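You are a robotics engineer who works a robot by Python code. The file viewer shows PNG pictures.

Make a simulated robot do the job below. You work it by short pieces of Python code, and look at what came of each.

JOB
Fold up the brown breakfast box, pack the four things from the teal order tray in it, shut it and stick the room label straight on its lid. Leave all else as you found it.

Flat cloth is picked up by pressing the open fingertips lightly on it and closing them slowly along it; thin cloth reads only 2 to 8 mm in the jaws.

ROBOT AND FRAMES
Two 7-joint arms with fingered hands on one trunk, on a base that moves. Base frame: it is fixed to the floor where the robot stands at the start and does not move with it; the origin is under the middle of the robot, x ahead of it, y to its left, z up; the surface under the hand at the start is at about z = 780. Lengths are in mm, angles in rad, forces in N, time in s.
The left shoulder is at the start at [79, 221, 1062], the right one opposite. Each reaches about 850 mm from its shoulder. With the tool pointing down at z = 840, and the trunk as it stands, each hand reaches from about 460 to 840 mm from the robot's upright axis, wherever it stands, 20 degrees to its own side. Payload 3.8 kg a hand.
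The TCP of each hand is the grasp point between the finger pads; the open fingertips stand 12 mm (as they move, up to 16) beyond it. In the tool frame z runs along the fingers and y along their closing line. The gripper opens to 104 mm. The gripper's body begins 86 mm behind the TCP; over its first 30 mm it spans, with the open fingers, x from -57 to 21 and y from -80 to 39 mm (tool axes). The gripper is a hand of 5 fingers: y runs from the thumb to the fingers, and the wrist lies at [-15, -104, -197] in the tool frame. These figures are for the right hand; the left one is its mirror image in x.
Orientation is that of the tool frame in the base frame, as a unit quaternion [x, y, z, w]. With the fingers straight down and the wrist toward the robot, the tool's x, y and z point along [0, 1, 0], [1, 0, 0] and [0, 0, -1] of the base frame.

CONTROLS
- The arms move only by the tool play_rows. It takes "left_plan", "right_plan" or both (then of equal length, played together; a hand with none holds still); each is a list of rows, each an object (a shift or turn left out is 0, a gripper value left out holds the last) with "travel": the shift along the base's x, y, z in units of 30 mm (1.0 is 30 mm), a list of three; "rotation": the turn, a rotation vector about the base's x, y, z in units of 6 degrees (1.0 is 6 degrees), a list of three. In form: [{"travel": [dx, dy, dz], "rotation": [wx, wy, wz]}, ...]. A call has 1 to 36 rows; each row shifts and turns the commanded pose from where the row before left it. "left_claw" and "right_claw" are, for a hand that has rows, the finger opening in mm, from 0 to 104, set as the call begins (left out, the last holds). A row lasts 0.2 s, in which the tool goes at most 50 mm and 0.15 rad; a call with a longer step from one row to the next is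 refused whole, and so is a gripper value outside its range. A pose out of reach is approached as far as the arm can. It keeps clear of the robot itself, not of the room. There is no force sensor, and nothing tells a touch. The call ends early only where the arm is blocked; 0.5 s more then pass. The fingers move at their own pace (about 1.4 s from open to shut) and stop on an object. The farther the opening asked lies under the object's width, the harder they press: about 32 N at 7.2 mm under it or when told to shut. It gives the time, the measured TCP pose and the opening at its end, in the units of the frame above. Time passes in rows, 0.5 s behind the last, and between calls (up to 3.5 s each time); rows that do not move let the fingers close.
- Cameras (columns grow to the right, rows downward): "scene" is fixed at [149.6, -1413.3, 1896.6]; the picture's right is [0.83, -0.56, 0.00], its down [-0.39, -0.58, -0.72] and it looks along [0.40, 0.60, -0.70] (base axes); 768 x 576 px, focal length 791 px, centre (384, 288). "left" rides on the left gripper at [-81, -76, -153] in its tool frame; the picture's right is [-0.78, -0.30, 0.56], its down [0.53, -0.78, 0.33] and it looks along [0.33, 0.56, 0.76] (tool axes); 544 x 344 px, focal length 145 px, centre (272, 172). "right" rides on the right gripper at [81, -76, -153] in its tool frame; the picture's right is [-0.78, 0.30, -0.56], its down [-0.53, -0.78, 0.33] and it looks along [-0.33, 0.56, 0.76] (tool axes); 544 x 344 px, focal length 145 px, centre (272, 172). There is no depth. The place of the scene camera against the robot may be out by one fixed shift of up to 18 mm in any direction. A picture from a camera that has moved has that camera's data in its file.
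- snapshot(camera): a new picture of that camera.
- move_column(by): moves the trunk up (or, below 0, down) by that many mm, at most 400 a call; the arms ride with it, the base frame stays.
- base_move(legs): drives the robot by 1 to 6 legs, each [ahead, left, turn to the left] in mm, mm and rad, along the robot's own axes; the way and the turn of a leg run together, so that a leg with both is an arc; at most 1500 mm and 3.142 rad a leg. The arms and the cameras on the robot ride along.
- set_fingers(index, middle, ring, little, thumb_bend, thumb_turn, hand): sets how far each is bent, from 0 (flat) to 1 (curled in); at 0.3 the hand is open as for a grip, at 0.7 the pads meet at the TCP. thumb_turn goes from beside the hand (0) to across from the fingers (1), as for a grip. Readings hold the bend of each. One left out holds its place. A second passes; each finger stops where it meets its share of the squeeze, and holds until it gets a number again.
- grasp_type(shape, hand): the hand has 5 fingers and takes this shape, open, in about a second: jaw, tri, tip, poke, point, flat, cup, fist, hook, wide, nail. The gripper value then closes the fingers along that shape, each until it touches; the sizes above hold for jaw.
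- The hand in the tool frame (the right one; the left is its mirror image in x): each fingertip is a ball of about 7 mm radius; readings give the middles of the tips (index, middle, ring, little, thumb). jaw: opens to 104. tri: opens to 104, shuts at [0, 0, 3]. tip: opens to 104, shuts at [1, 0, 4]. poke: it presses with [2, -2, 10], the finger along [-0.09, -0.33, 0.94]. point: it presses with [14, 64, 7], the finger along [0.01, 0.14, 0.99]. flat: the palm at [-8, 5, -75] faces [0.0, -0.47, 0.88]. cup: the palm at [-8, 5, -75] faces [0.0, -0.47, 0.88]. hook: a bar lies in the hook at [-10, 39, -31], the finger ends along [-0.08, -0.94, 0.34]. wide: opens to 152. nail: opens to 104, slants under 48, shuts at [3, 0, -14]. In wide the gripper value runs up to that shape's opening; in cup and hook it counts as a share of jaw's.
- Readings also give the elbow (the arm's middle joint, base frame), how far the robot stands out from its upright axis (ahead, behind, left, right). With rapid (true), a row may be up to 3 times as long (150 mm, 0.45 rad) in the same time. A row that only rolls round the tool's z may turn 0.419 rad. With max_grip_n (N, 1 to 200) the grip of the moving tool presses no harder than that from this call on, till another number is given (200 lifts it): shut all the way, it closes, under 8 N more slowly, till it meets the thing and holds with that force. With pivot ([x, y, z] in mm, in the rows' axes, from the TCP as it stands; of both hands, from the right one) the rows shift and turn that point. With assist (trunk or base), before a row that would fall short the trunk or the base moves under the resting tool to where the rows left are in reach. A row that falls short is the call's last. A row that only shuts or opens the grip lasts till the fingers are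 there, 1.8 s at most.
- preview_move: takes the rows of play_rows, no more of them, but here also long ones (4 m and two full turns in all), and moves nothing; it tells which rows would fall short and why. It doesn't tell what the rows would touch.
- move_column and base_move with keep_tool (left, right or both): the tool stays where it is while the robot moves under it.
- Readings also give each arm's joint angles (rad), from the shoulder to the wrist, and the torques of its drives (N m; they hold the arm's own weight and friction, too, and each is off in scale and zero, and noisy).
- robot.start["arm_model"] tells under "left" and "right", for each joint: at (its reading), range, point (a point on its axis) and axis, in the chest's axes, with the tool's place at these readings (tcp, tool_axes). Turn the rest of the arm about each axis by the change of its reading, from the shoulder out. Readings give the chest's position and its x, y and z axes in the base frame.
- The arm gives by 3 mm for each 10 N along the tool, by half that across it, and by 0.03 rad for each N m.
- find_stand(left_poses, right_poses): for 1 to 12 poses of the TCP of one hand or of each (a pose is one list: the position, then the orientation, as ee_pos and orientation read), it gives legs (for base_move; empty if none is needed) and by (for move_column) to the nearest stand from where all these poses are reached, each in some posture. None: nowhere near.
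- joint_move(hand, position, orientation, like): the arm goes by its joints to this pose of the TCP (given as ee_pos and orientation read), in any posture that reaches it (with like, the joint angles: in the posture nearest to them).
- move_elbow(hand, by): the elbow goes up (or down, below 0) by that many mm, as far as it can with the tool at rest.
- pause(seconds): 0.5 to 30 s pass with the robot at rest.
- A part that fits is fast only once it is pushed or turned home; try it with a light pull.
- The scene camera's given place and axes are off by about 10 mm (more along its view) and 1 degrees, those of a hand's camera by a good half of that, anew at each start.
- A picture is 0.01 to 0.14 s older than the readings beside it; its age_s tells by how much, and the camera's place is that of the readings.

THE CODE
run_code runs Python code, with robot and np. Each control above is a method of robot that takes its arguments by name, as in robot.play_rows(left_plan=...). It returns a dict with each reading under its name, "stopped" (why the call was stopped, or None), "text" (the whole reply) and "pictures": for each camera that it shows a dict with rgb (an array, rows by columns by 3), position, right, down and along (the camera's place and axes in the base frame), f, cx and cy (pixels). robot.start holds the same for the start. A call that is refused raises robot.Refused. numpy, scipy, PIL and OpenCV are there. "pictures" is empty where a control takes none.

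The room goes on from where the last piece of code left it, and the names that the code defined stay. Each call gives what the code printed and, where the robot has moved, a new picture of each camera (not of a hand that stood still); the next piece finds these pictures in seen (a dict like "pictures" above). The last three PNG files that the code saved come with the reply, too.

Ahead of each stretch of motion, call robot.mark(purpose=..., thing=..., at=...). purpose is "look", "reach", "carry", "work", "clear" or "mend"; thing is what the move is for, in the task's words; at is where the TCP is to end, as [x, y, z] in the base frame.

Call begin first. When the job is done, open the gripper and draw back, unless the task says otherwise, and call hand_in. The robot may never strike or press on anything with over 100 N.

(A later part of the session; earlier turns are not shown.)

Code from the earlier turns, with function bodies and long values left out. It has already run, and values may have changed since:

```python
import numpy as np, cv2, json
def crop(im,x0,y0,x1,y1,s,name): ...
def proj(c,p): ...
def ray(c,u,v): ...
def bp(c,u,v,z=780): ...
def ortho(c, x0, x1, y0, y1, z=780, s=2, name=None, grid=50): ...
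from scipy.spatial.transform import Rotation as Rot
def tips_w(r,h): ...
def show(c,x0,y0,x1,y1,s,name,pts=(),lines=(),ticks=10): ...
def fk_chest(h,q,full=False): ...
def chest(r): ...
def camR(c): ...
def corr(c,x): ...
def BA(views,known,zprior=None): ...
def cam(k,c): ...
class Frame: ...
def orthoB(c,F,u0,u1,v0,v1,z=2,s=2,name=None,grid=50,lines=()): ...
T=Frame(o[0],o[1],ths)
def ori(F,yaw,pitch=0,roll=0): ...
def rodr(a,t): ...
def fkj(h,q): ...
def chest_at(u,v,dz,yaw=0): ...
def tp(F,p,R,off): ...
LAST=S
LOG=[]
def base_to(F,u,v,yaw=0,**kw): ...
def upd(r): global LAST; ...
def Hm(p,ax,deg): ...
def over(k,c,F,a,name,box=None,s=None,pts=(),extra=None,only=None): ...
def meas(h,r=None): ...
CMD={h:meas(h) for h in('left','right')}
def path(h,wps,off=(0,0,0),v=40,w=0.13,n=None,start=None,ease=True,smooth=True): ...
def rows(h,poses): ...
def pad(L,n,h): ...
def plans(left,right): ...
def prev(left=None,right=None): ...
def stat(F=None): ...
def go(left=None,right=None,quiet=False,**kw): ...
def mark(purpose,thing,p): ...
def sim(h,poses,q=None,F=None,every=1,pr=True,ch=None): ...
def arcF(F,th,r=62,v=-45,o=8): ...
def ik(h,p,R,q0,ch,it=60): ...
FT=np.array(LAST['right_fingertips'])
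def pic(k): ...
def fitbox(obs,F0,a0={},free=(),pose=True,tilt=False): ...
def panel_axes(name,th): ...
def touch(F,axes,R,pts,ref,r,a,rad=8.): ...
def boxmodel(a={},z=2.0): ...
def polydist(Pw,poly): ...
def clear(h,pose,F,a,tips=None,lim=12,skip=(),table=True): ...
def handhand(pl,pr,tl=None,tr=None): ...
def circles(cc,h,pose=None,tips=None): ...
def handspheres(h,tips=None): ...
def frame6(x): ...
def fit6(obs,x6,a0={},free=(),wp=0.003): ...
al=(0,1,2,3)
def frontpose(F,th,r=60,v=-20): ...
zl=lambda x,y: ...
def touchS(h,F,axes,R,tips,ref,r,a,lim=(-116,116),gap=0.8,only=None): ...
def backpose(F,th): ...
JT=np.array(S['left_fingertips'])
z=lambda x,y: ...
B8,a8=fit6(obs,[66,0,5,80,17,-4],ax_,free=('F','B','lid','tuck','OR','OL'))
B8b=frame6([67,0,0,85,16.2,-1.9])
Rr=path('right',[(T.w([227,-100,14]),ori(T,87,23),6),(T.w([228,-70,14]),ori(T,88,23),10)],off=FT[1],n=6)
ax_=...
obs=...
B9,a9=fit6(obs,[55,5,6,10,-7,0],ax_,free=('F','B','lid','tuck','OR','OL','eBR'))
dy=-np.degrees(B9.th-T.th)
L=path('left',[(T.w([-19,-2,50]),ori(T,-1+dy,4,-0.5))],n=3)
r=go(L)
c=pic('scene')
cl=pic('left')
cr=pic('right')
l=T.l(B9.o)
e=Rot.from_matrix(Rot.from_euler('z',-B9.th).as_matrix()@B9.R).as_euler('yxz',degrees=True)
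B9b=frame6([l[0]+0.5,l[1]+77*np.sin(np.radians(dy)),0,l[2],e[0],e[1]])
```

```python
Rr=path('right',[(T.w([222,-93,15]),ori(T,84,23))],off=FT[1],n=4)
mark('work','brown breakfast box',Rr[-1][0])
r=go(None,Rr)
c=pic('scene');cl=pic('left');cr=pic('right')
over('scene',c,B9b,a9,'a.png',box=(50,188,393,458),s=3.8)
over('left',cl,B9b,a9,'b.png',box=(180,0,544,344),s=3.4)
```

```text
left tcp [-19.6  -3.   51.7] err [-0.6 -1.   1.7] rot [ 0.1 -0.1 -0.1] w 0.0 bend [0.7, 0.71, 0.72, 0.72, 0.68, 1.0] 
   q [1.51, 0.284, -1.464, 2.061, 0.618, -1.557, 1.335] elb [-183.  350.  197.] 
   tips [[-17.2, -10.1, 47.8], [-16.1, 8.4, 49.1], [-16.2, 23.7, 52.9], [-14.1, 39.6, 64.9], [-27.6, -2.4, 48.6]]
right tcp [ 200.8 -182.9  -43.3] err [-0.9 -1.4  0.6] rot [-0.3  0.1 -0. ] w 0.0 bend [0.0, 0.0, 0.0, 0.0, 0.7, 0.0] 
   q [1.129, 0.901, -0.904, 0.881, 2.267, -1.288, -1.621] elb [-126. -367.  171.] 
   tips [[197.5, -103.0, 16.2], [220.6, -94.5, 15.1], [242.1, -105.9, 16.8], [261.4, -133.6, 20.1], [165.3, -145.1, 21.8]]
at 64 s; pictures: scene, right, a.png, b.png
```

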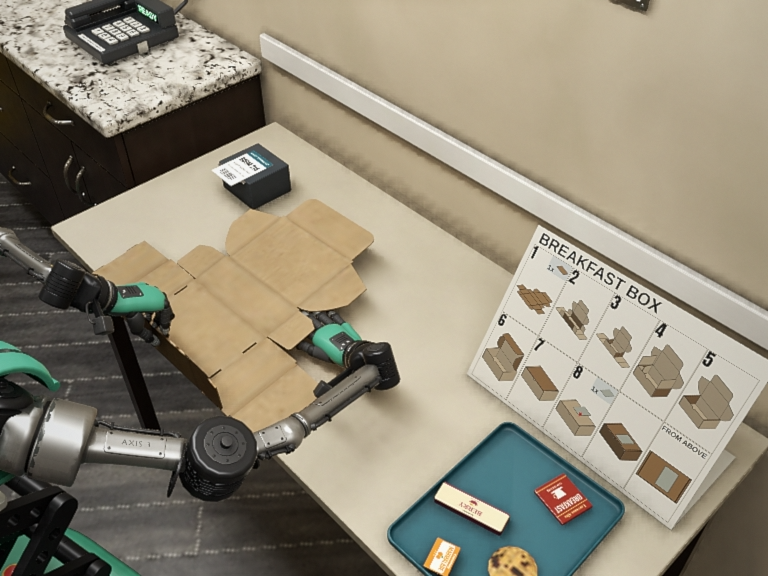

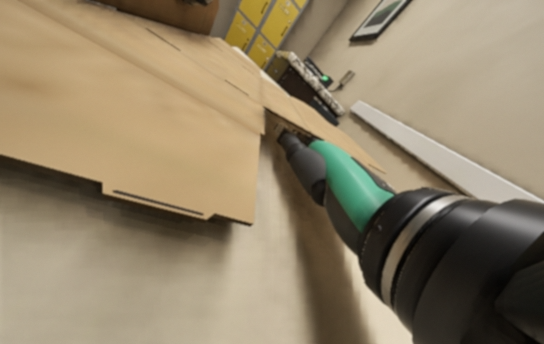

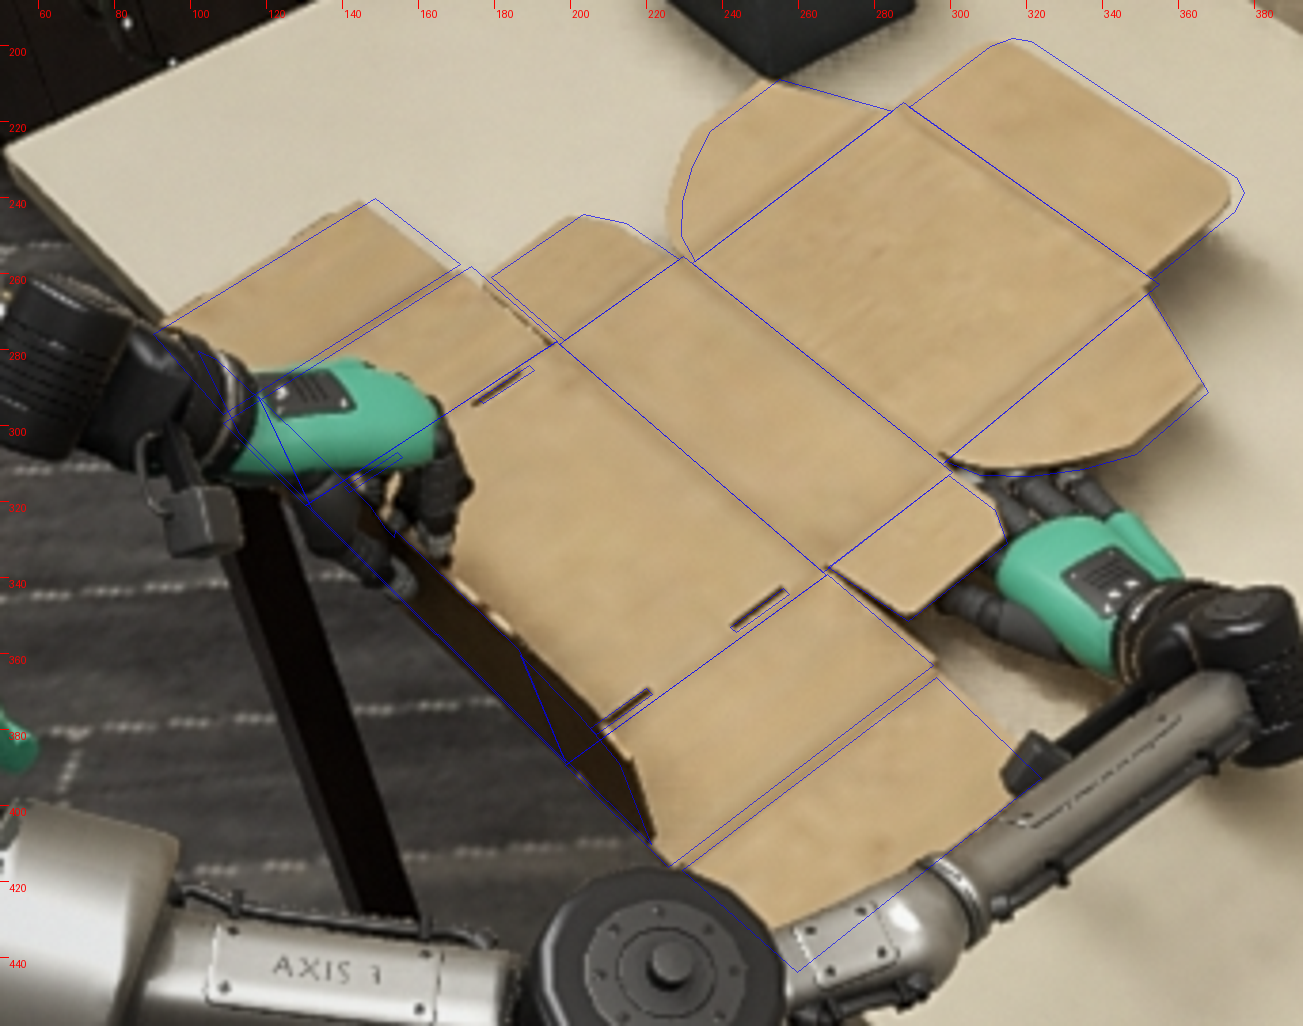

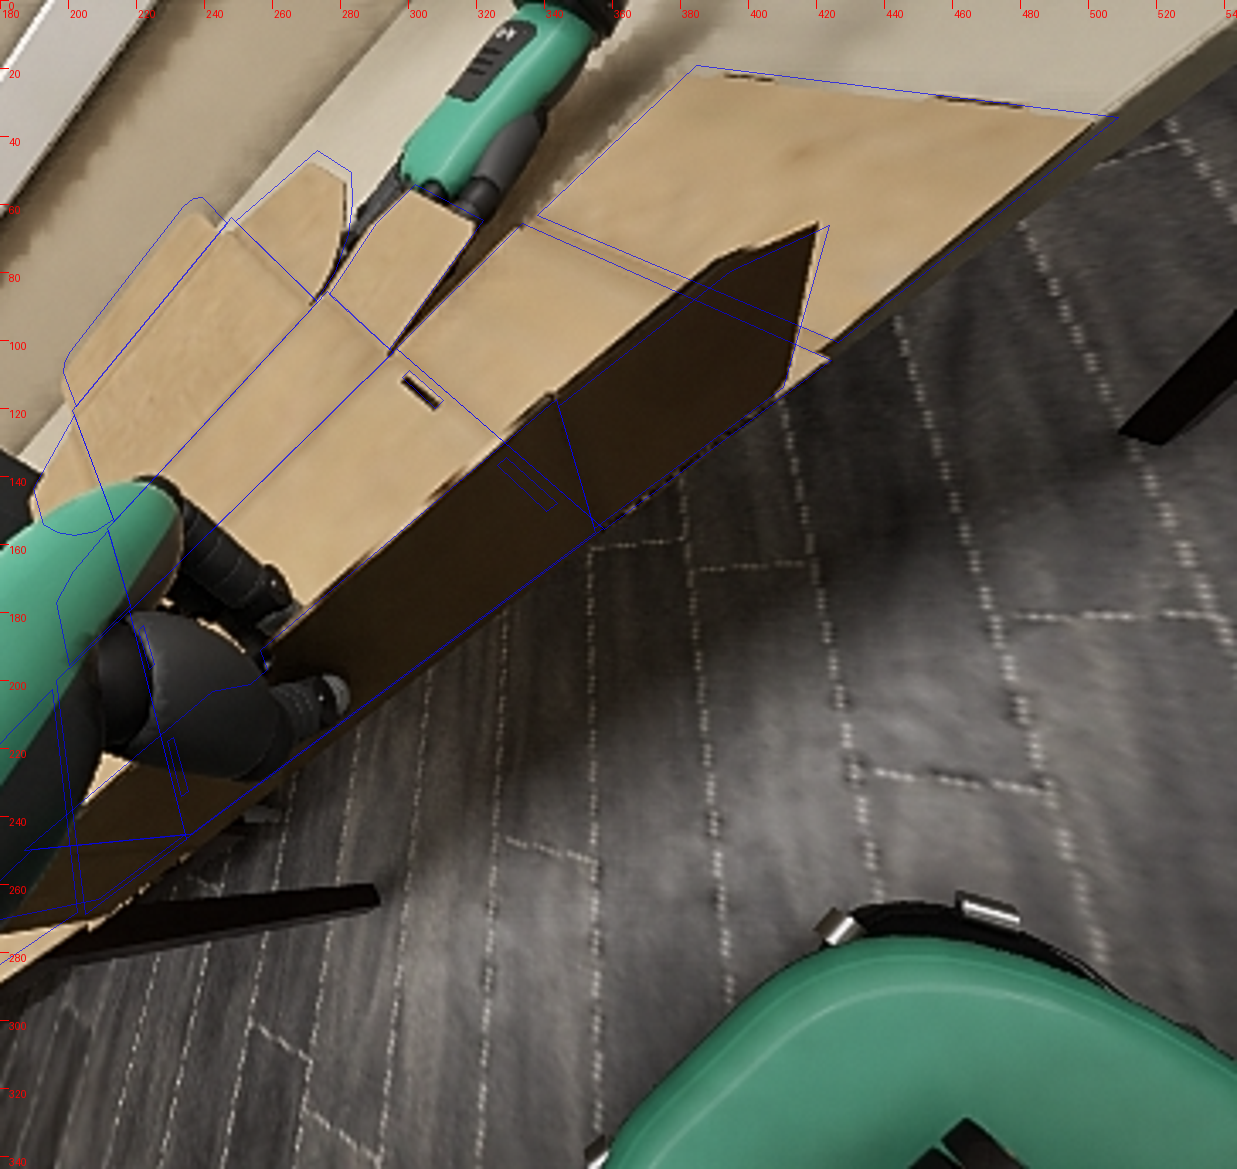

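```python
B10=Frame(*T.w([57,2,0])[:2],T.th+np.radians(0.8))
RH=ori(B10,-3,8)
p,R=CMD['left']
L=[(p,R)]*2+path('left',[(B10.w([0,-14,34])-RH@JT[1],RH,10),(B10.w([3,-18,18])-RH@JT[1],RH,9),(B10.w([3,-18,4.5])-RH@JT[1],RH,6)])
mark('reach','brown breakfast box',L[-1][0])
r=go(L,left_claw=104);print(len(L),r['left_joint torques'],LOG[-2]['left_joint torques'])
c=pic('scene');cl=pic('left');cr=pic('right')
ax_={'F':90,'B':18,'lid':0,'eBR':15}
over('scene',c,B10,ax_,'a.png',box=(50,158,393,428),s=3.8)
over('left',cl,B10,ax_,'b.png',box=(180,0,544,344),s=3.4)
```

```text
left tcp [  2.1 -24.    5.4] err [ 0.8 -0.1  5.3] rot [ 0.1 -1.3 -0. ] w 97.0 bend [0.3, 0.29, 0.3, 0.3, 0.35, 0.97] 
   q [1.452, 0.183, -1.587, 1.93, 0.408, -1.527, 1.459] elb [-183.  322.  182.] 
   tips [[60.5, -32.3, 11.8], [63.4, -14.9, 12.4], [61.4, 0.2, 13.0], [56.6, 17.3, 33.1], [-55.8, -22.4, -5.2]]
right tcp [ 200.2 -181.2  -43.6] err [-1.6  0.3  0.3] rot [-0.5  0.1  0.1] w 96.2 bend [0.03, 0.01, 0.0, 0.0, 0.7, 0.0] 
   q [1.129, 0.897, -0.908, 0.876, 2.264, -1.286, -1.623] elb [-122. -365.  169.] 
   tips [[198.0, -102.3, 12.8], [220.5, -93.8, 10.9], [241.3, -103.9, 16.1], [260.7, -131.5, 19.6], [164.6, -143.1, 21.4]]
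11 [10.84, 0.95, 1.38, 1.28, 0.22, 0.05, -0.14] [14.93, 0.87, 3.41, 1.6, -0.82, 0.0, -0.17]
at 72 s; pictures: scene, right, left, a.png, b.png
```

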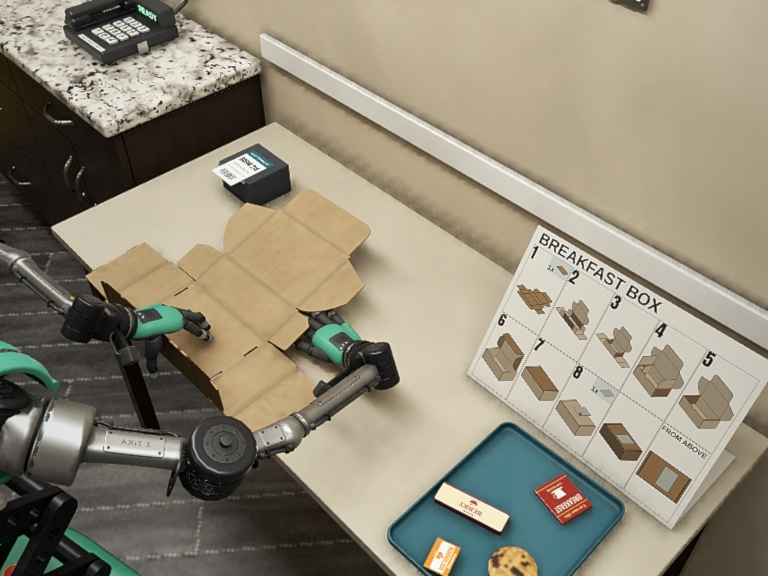

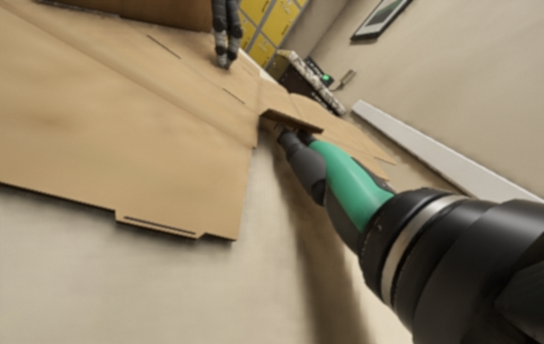

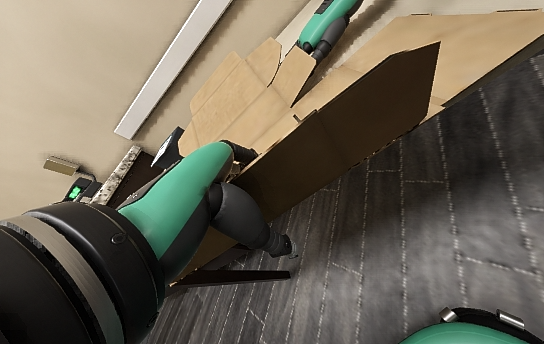

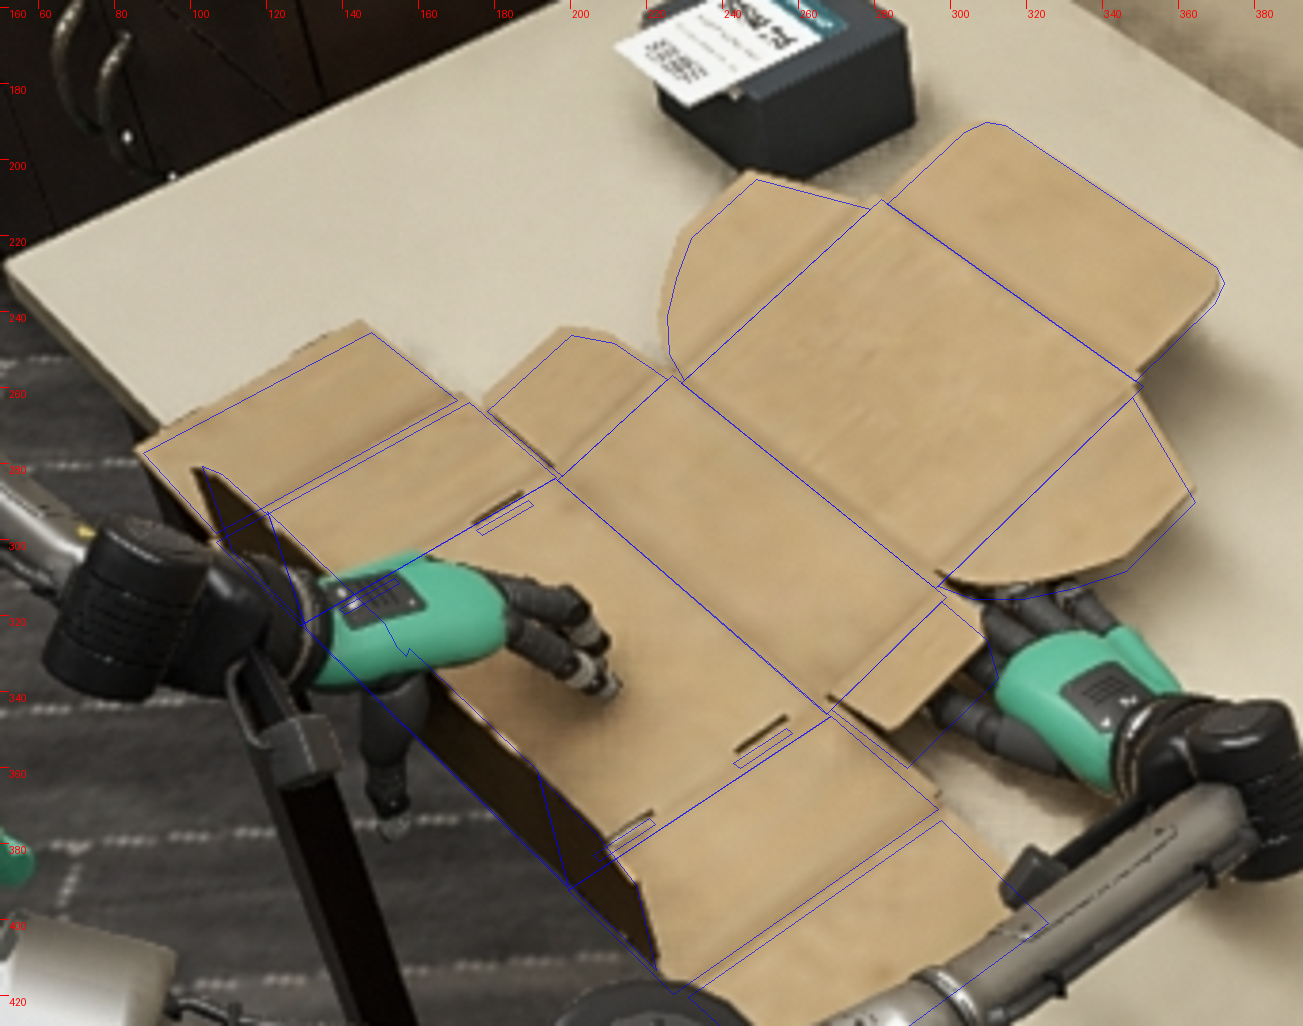

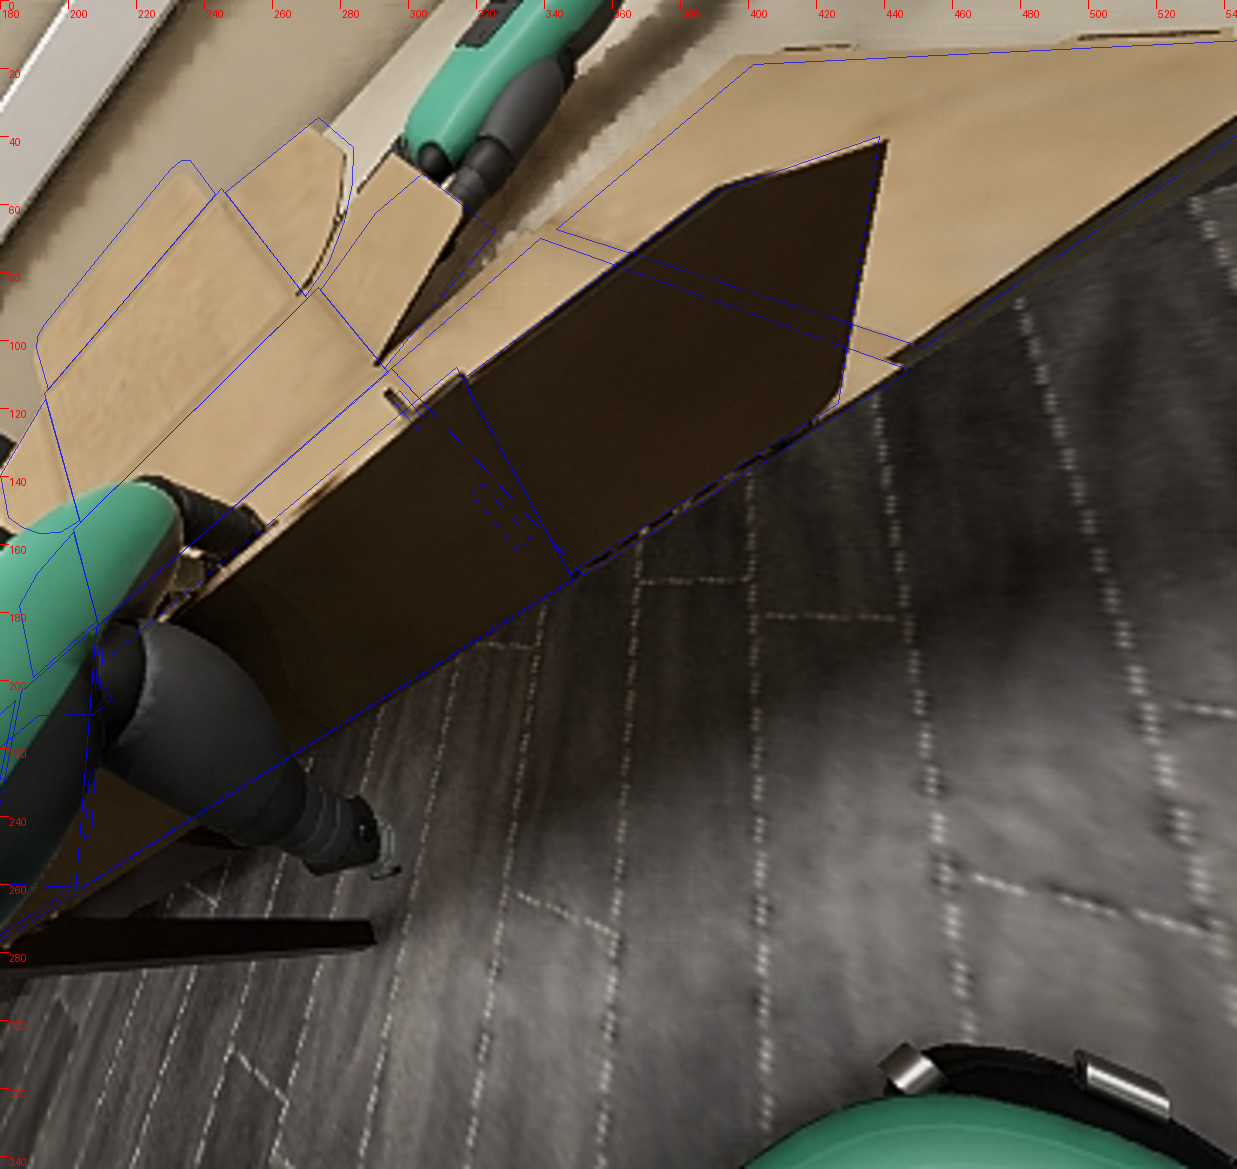

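```python
B10=Frame(*T.w([56.5,5,0])[:2],T.th+np.radians(0.8))
def backpose(F,th):
    I=lambda xs,ys:float(np.interp(th,xs,ys))
    R=Rot.from_rotvec(-F.R[:,1]*np.radians(I([18,35,50,70,90,131],[0,24,32,25,12,0]))).as_matrix()@ori(F,I([18,50,90],[84,89,96]),I([18,35,60,131],[23,28,28,15]))
    ref=FT[0]+(FT[4]-FT[0])*I([50,80],[0,1])
    return touchS('right',F,panel_axes('B',th),R,FT,ref,I([18,35,50,80],[66,80,82,64]),I([18,30,50,65,80],[-107,-100,-45,-55,-78]))
print(B10.l(tips_w(LAST,'right')).round().tolist())
ths=[24,30,36,43,50,58,66,74,82,90,100,110,120,127,133]
for th in ths:
    p,R=backpose(B10,th);print(th,B10.l(p+FT@R.T)[[0,1,4]].round().tolist(),'|',clear('right',(p,R),B10,{'B':th,'F':90},FT,lim=3))
A=path('right',[backpose(B10,th) for th in ths],off=(0,0,0),v=14,w=0.09)
print(len(A));_=sim('right',A,every=3);prev(None,A)
```

```text
[[140.0, -109.0, 13.0], [163.0, -101.0, 11.0], [183.0, -111.0, 16.0], [202.0, -139.0, 20.0], [106.0, -150.0, 21.0]]
24 [[147.0, -103.0, 18.0], [169.0, -93.0, 24.0], [114.0, -145.0, 20.0]] | idx/eBR:-9 th/eBR:-9 mid/dR:-7 thT/eBR:-6 ring/dR:-4 idx/B:0 mid/lid:3 lit/dR:3
30 [[151.0, -100.0, 25.0], [171.0, -89.0, 35.0], [119.0, -143.0, 21.0]] | idx/eBR:-9 th/eBR:-6 thT/eBR:-6 mid/dR:-5 ring/dR:-1 idx/B:2
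36 [[154.0, -83.0, 32.0], [172.0, -73.0, 44.0], [123.0, -127.0, 23.0]] | mid/dR:-4 idx/eBR:-4 th/eBR:-1 palm/dR:-1 ring/dR:-0 thT/eBR:0 palm/eBR:0 idx/B:1
43 [[152.0, -64.0, 39.0], [170.0, -53.0, 53.0], [123.0, -108.0, 29.0]] | palm/dR:-6 palm/eBR:-3 idx/dR:-1 mid/dR:-1 idx/eBR:-0 idx/B:0 th/eBR:2 idx/lid:2
50 [[149.0, -45.0, 48.0], [165.0, -33.0, 63.0], [121.0, -89.0, 37.0]] | palm/dR:-7 idx/dR:-1 palm/eBR:-0 idx/lid:0 idx/B:1 thT/B:2 mid/dR:2 idx/eBR:2
58 [[144.0, -38.0, 57.0], [161.0, -26.0, 71.0], [117.0, -83.0, 48.0]] | palm/dR:-7 thT/B:0 th/B:2 idx/dR:3
66 [[138.0, -32.0, 63.0], [156.0, -19.0, 76.0], [111.0, -78.0, 56.0]] | palm/dR:-0 thT/B:0 th/B:3
74 [[130.0, -32.0, 65.0], [148.0, -19.0, 76.0], [103.0, -78.0, 61.0]] | thT/B:0
82 [[121.0, -31.0, 63.0], [140.0, -17.0, 72.0], [95.0, -78.0, 63.0]] | thT/B:0
90 [[111.0, -31.0, 61.0], [130.0, -17.0, 68.0], [86.0, -78.0, 65.0]] | thT/B:0
100 [[100.0, -31.0, 59.0], [119.0, -17.0, 64.0], [75.0, -78.0, 66.0]] | thT/B:0
110 [[88.0, -32.0, 55.0], [108.0, -17.0, 59.0], [63.0, -78.0, 64.0]] | thT/B:0
120 [[77.0, -32.0, 49.0], [97.0, -17.0, 51.0], [53.0, -78.0, 61.0]] | thT/B:0
127 [[70.0, -32.0, 44.0], [90.0, -18.0, 45.0], [46.0, -78.0, 57.0]] | thT/B:0
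133 [[64.0, -33.0, 39.0], [84.0, -18.0, 40.0], [40.0, -78.0, 54.0]] | thT/B:0
19
1 0.0 [ 1.13  0.87 -0.88  0.85  2.26 -1.29 -1.67] mg 0.6 j 5 elb [-122. -360.  167.] wr [ 199. -354.   96.]
4 0.0 [ 1.08  0.83 -0.76  0.85  2.25 -1.25 -1.91] mg 0.61 j 5 elb [-124. -355.  157.] wr [ 199. -350.   93.]
7 0.0 [ 1.03  0.8  -0.67  0.94  2.21 -1.17 -2.03] mg 0.65 j 5 elb [-126. -349.  146.] wr [ 198. -321.   99.]
10 0.0 [ 1.03  0.8  -0.65  1.05  2.14 -1.14 -1.96] mg 0.72 j 5 elb [-125. -348.  146.] wr [ 198. -289.  124.]
13 0.0 [ 1.11  0.82 -0.72  1.1   2.06 -1.26 -1.69] mg 0.75 j 6 elb [-118. -350.  160.] wr [ 202. -274.  153.]
16 0.0 [ 1.1   0.87 -0.76  1.21  2.02 -1.31 -1.48] mg 0.69 j 6 elb [-125. -363.  165.] wr [ 189. -265.  162.]
19 0.0 [ 1.06  0.92 -0.79  1.3   2.   -1.33 -1.36] mg 0.68 j 6 elb [-134. -374.  166.] wr [ 174. -259.  157.]
every row is in reach
right fingertips at the last pose, as now bent (base frame): [[483.0, -400.0, 824.0], [503.0, -386.0, 817.0], [526.0, -386.0, 824.0], [553.0, -404.0, 831.0], [468.0, -451.0, 835.0]]
at 74 s; pictures: scene, right
```

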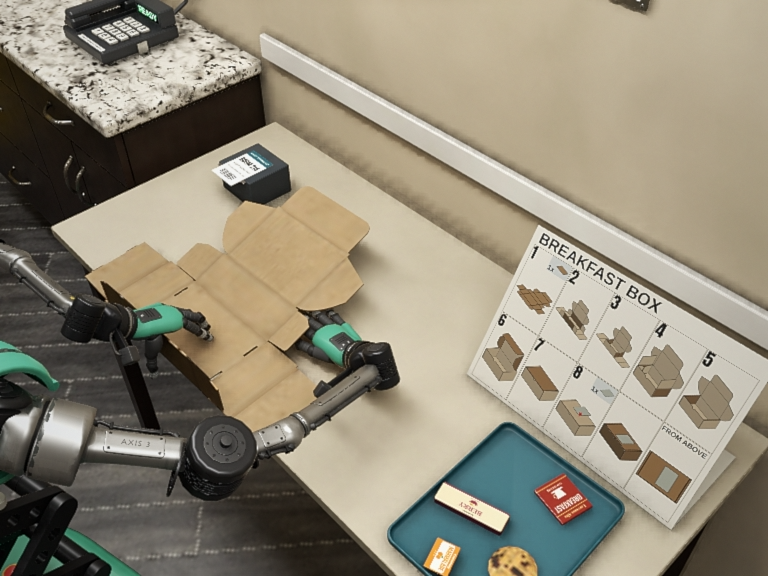

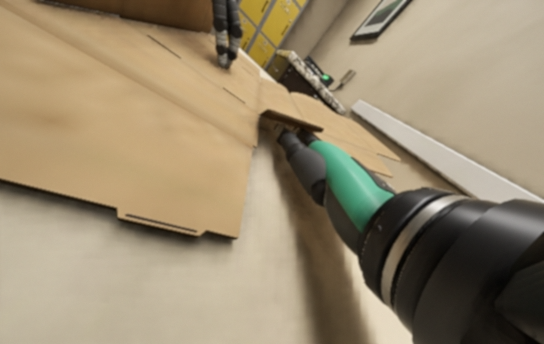

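```python
A=path('right',[backpose(B10,th) for th in ths[:10]],v=12,w=0.08)
L=[(CMD['left'][0]+[0,0,-3],CMD['left'][1])]
mark('work','back wall of the box',A[-1][0])
r=go(L,A);print(r['left_joint torques'])
c=pic('scene');cl=pic('left');cr=pic('right')
ax_={'F':90,'B':88,'lid':0}
over('scene',c,B10,ax_,'a.png',box=(50,158,393,428),s=3.8)
over('left',cl,B10,ax_,'b.png',box=(100,0,544,344),s=2.8)
```

```text
left tcp [  0.5 -24.5   4.9] err [-0.8 -0.6  7.8] rot [ 0.  -1.4 -0. ] w 96.9 bend [0.3, 0.31, 0.3, 0.3, 0.35, 0.97] 
   q [1.452, 0.182, -1.59, 1.934, 0.4, -1.529, 1.463] elb [-184.  317.  175.] 
   tips [[58.9, -32.7, 11.5], [56.6, -16.0, 11.2], [59.8, -0.2, 12.7], [54.9, 16.8, 32.7], [-57.4, -22.8, -5.8]]
right tcp [ 197.8 -102.4   12.6] err [-1.3 -1.6  2.2] rot [-0.3 -0.2 -0.3] w 0.1 bend [0.0, 0.01, 0.0, 0.0, 0.7, 0.0] 
   q [1.215, 0.888, -0.939, 1.119, 2.187, -1.234, -1.649] elb [-116. -358.  182.] 
   tips [[165.4, -23.6, 66.3], [186.2, -11.5, 66.1], [208.2, -18.0, 75.8], [231.7, -40.8, 84.5], [144.0, -71.8, 69.0]]
[10.48, 1.58, 1.29, -0.75, 0.16, -0.06, -0.19]
at 77 s; pictures: scene, right, a.png, b.png
```

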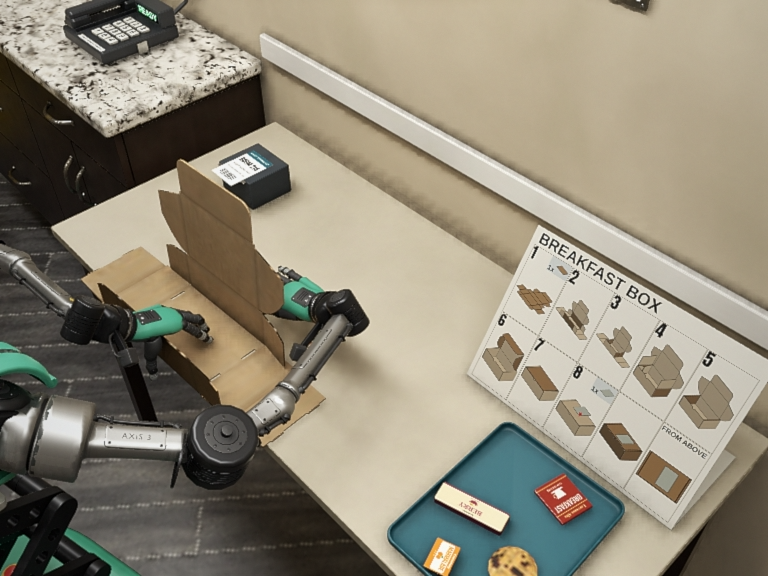

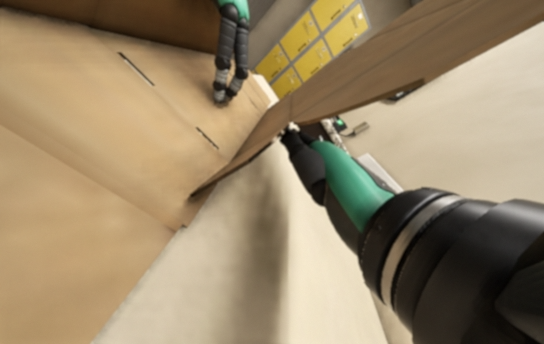

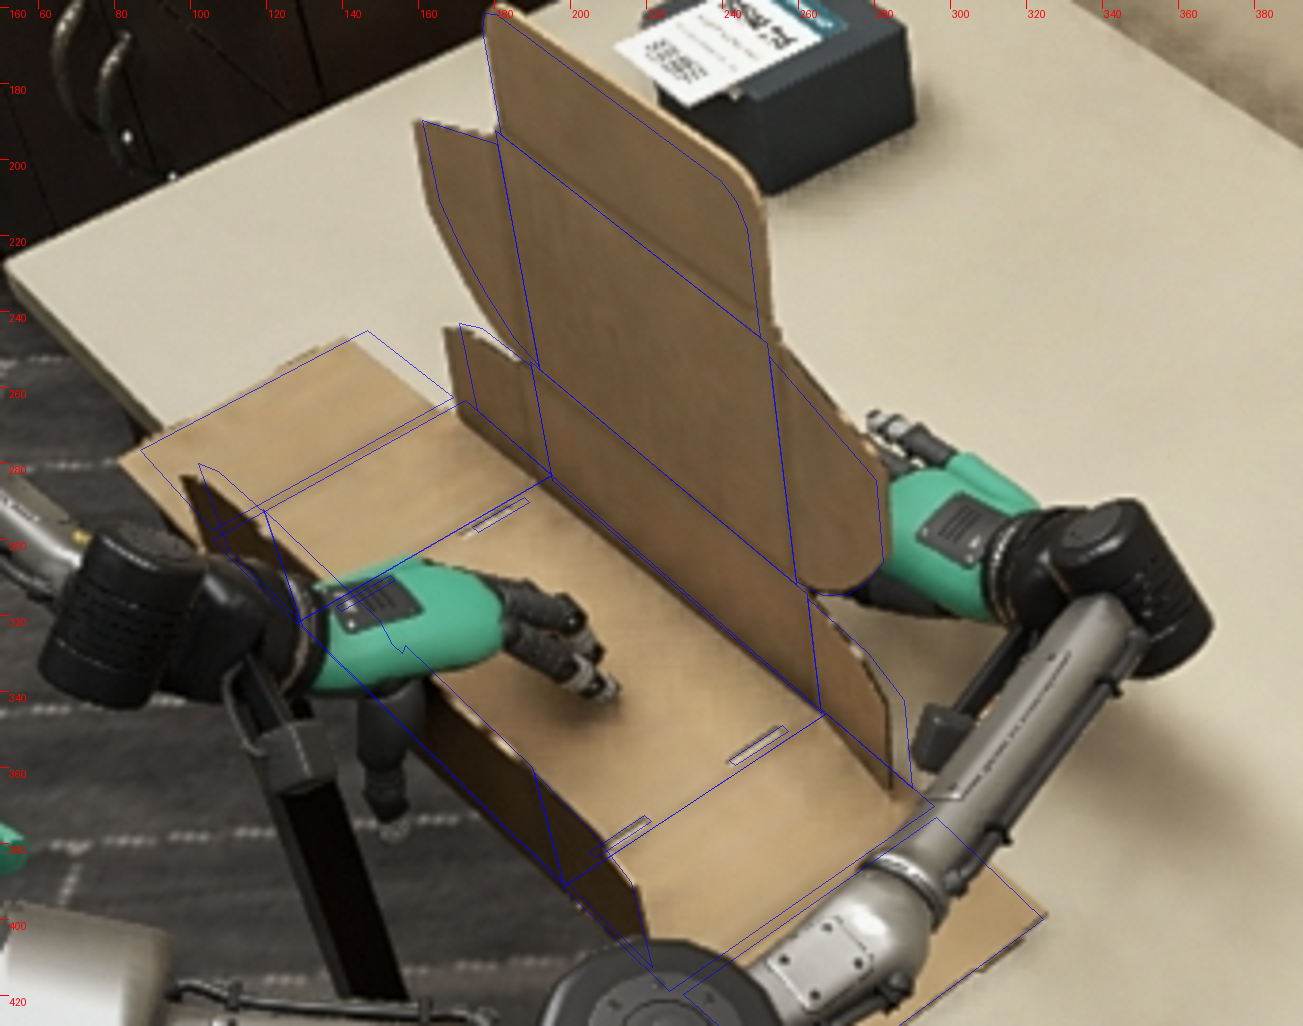

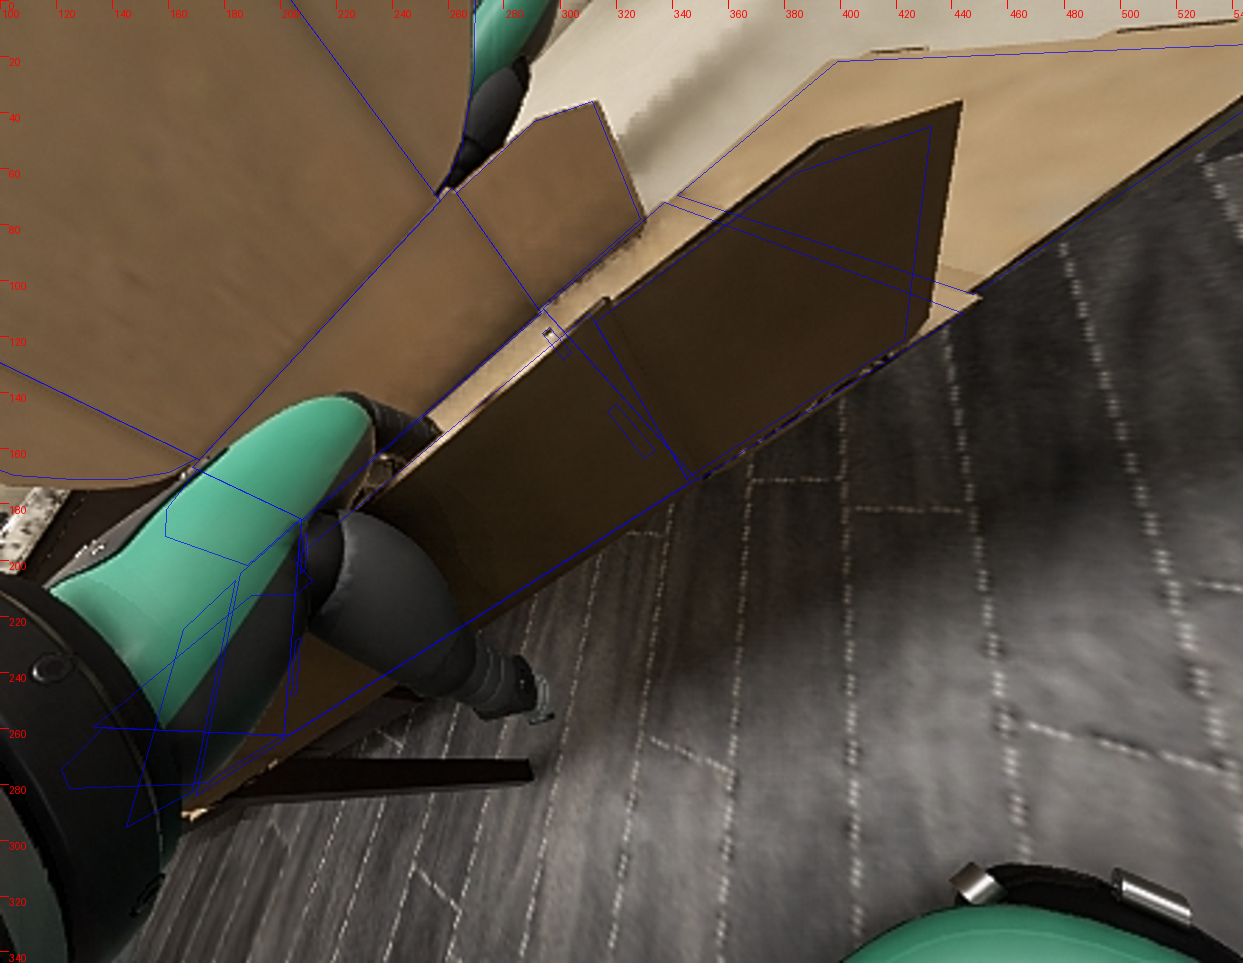

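```python
z=lambda x,y:(50+x/3.8,158+y/3.8);zl=lambda x,y:(100+x/2.8,y/2.8)
obs=[('scene',c,'slotR41',al,z(757,746)),('scene',c,'slotL41',al,z(486,520)),('scene',c,'IL',1,z(118,461)),('scene',c,'IL',2,z(347,336)),('scene',c,'IR',2,z(1049,911)),('scene',c,'dL',5,z(414,121)),('scene',c,'eBL',2,z(444,327)),('scene',c,'eFL',2,z(182,476)),
('scene',c,'tuck',7,z(773,330)),('scene',c,'dR',5,z(888,470)),('scene',c,'eBR',1,z(892,793)),('scene',c,'eFR',2,z(637,884)),
('left',cl,'IR',2,zl(836,58)),('left',cl,'eFR',2,zl(962,101)),('left',cl,'F',6,zl(606,298)),('left',cl,'eBR',2,zl(597,101)),('left',cl,'B',2,zl(447,187)),('left',cl,'OR',1,zl(983,298)),('right',cr,'slotR-41',al,(138,69)),('right',cr,'slotR41',al,(207,138))]
B11,a11=fitbox([(k,c_,n,i,uv) for k,c_,n,i,uv in obs if np.ndim(i)==0],B10,ax_,free=('F','B','lid','eBR','dR','dL','eBL'))
B11,a11=fit6(obs,[55,5,1.5,0,0,0],a11,free=('F','B','lid','eBR','dR','dL','eBL'))
```

```text
pose [51.   2.1] 2.5 {'F': 90.3, 'B': 82.7, 'lid': 4.5, 'eBR': 9.2, 'dR': 1.4, 'dL': 2.1, 'eBL': 2.8} res [ 0.9  1.9 -0.   1.8 -0.1  1.6  0.6  1.2  0.6  1.2  0.7  0.8  0.2  0.2  0.5  0.8  0.4  1.4  0.5  1.3 -0.9  1.  -1.5  1.4  2.4  0.7 -0.4 -0.2  1.7 -0.3 -0.5
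  0.9]
u v yaw z pitch roll [50.5  3.4  2.3  2.4  0.2  0.1] {'F': 89.6, 'B': 86.3, 'lid': -1.0, 'eBR': 7.9, 'dR': 0.3, 'dL': 2.0, 'eBL': -0.2} res [-0.8  0.2  0.1  0.2  0.3  0.2 -0.4  0.5 -1.1  1.2 -0.  -0.1  0.   0.  -0.3 -0.7 -0.3 -0.8 -0.  -0.1  0.2  0.7 -1.   0.5 -0.8  0.3 -0.3 -0.9 -0.1  0.2 -0.1
 -0.9  1.  -0.7 -0.4  0.7 -2.1  0.2  1.   2. ]
at 77 s; pictures: none, as the robot has not moved
```

```python
B11=Frame(*B11.o[:2],B11.th)
A=path('right',[backpose(B11,th) for th in(95,105,115,123,129)],v=10,w=0.08)
p,R=CMD['left']
L=path('left',[(p+T.R@[-10,0,1],R)],n=3)
r=go(L,A);print(r['left_joint torques'])
c=pic('scene');cl=pic('left');cr=pic('right')
ax_={'F':90,'B':130,'lid':3,'eBR':3}
over('scene',c,B11,ax_,'a.png',box=(50,158,393,428),s=3.8)
over('right',cr,B11,ax_,'b.png',box=(60,0,400,300),s=3.6)
```

```text
left tcp [ -7.6 -24.6   5. ] err [ 1.1 -0.7  6.9] rot [-0.1 -1.7  0.1] w 96.6 bend [0.3, 0.3, 0.3, 0.3, 0.35, 0.97] 
   q [1.44, 0.187, -1.599, 1.958, 0.384, -1.545, 1.478] elb [-184.  322.  179.] 
   tips [[50.7, -32.8, 11.8], [53.0, -16.0, 12.3], [51.6, -0.3, 13.0], [46.6, 16.8, 32.9], [-65.4, -23.1, -6.0]]
right tcp [ 144.1 -110.3    0.1] err [ 1.4 -1.7  3.5] rot [ 0.6  0.5 -0.7] w 0.1 bend [0.0, 0.0, 0.0, 0.0, 0.71, 0.0] 
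   q [1.208, 0.976, -1.019, 1.272, 2.164, -1.274, -1.428] elb [-124. -382.  192.] 
   tips [[121.3, -25.9, 50.1], [141.5, -13.9, 44.6], [165.0, -19.4, 50.4], [190.2, -41.1, 56.8], [101.8, -73.4, 62.3]]
[9.08, 0.78, 0.55, 0.94, 0.78, 0.01, -0.22]
at 81 s; pictures: scene, right, left, a.png, b.png
```

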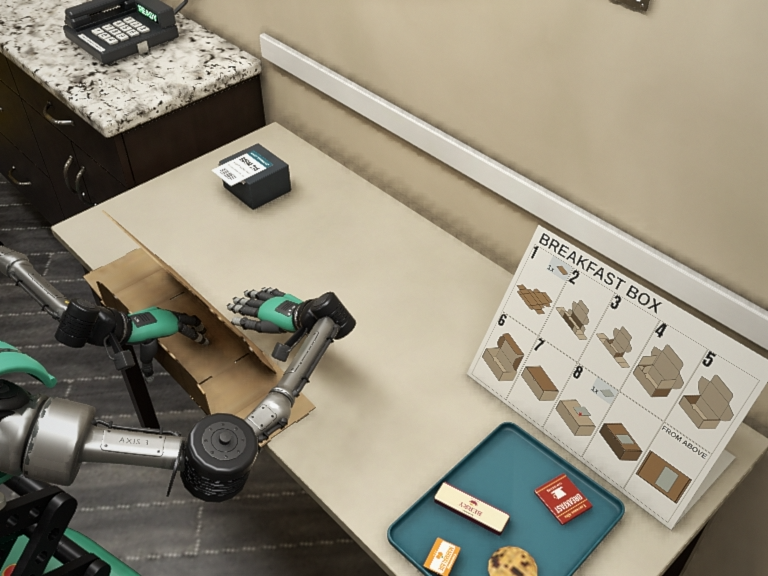

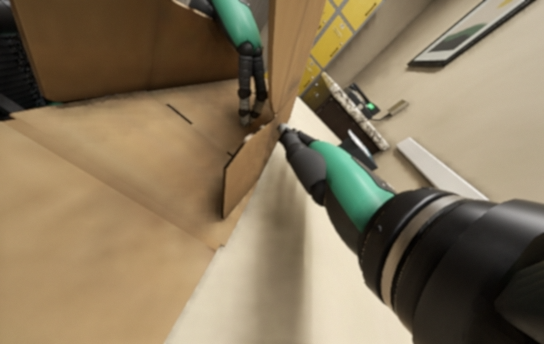

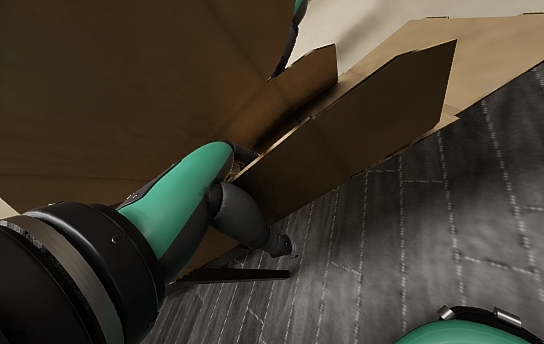

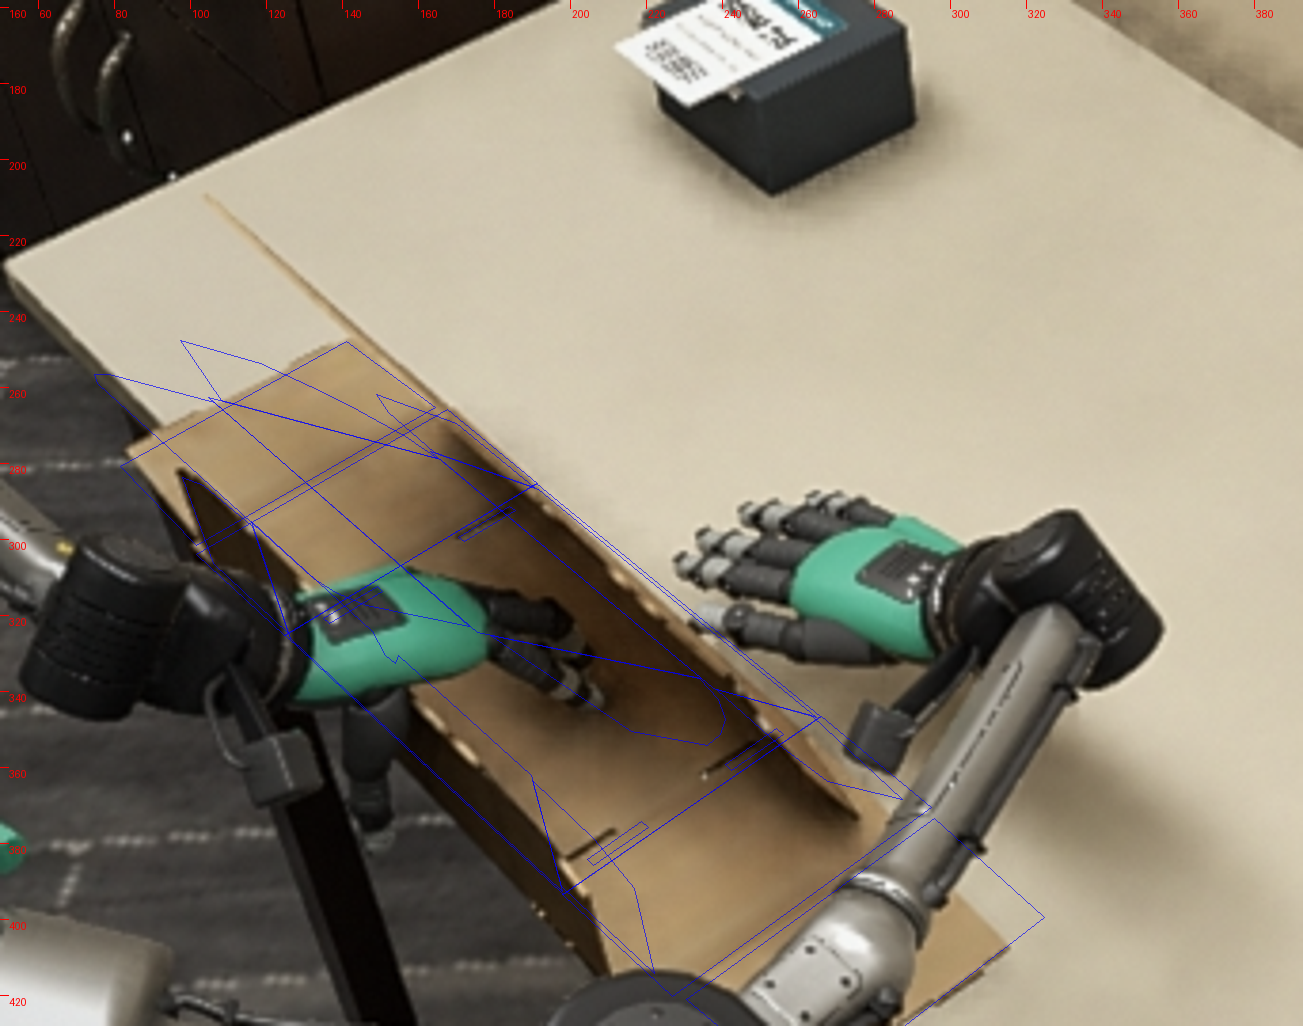

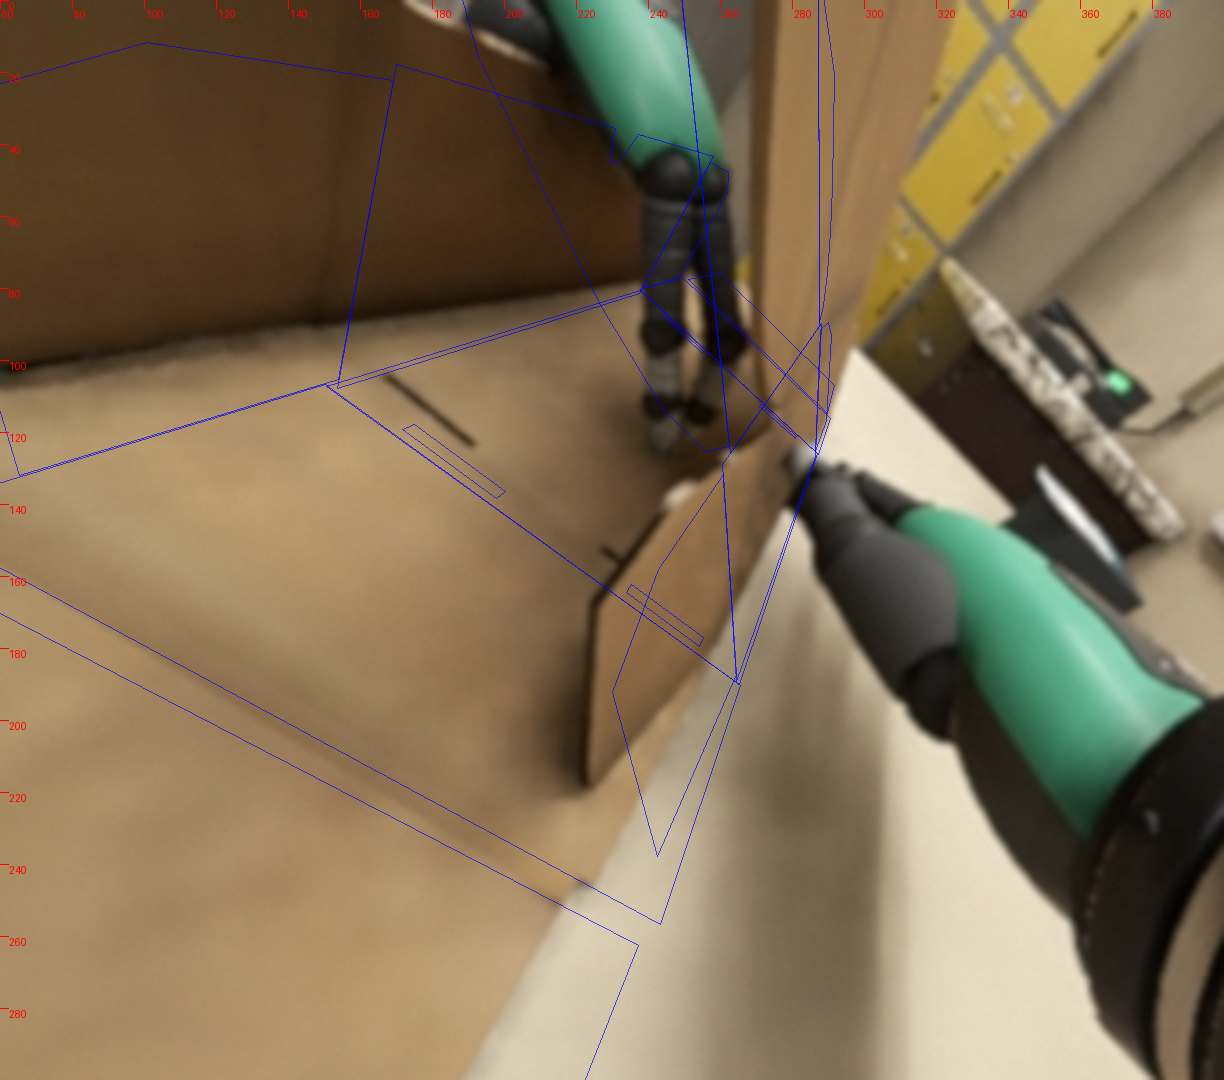

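```python
zr=lambda x,y:(60+x/3.6,y/3.6)
show(cam('left',cl),200,0,544,200,3.8,'b.png',ticks=20)
obs=[('scene',c,'slotR-41',al,z(592,845)),('scene',c,'IL',1,z(124,450)),('scene',c,'IR',2,z(1013,943)),('scene',c,'dL',5,z(203,194)),('scene',c,'eFL',2,z(179,470)),('scene',c,'eBR',1,z(859,819)),
('left',cl,'IR',2,(410,20)),('left',cl,'eFR',2,(457,39)),('left',cl,'eBR',2,(336,43.5)),('left',cl,'OR',1,(459,118)),
('right',cr,'slotR-41',al,zr(429,410)),('right',cr,'eBR',1,zr(586,789)),('right',cr,'eBR',2,zr(592,603)),('right',cr,'OR',2,zr(595,893)),('right',cr,'eFR',1,(13,111))]
B12,a12=fit6(obs[:-1],[42,5,-1,0,0,0],{'F':90,'B':113,'eBR':8},free=('F','B','lid','eBR','OR'))
over('scene',c,B12,a12,'a.png',box=(50,158,393,428),s=3.8)
over('right',cr,B12,a12,'c.png',box=(0,0,400,300),s=3.2)
print(B12.l(tips_w(LAST,'right')).round(),B12.l(tips_w(LAST,'left')).round(),clear('left',meas('left'),B12,a12))
```

```text
u v yaw z pitch roll [41.7  5.4 -0.5  6.4 -1.6 -0.1] {'F': 90.4, 'B': 114.4, 'eBR': 10.7, 'lid': -1.8, 'OR': -2.7} res [-1.5  0.7 -0.4  0.3 -0.9  0.7 11.1  8.8 -1.6 -0.8 -0.3  0.5 -0.  -0.3 -0.1 -0.4 -1.  -1.8 -0.6  0.7 -0.   1.  -0.4  2.1 -0.7  0.   2.3 -0.7]
[[ 81. -31.  41.]
 [101. -18.  35.]
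 [125. -24.  41.]
 [150. -45.  46.]
 [ 62. -78.  54.]] [[   9.  -38.    5.]
 [  12.  -21.    6.]
 [  10.   -6.    6.]
 [   6.   11.   26.]
 [-107.  -29.   -9.]] idxT/floor:-4 midT/floor:-3 ringT/floor:-2 th/F:-0 palm/F:3 idxT/table:5 midT/table:5 idx/floor:9
at 81 s; pictures: b.png, a.png, c.png
```

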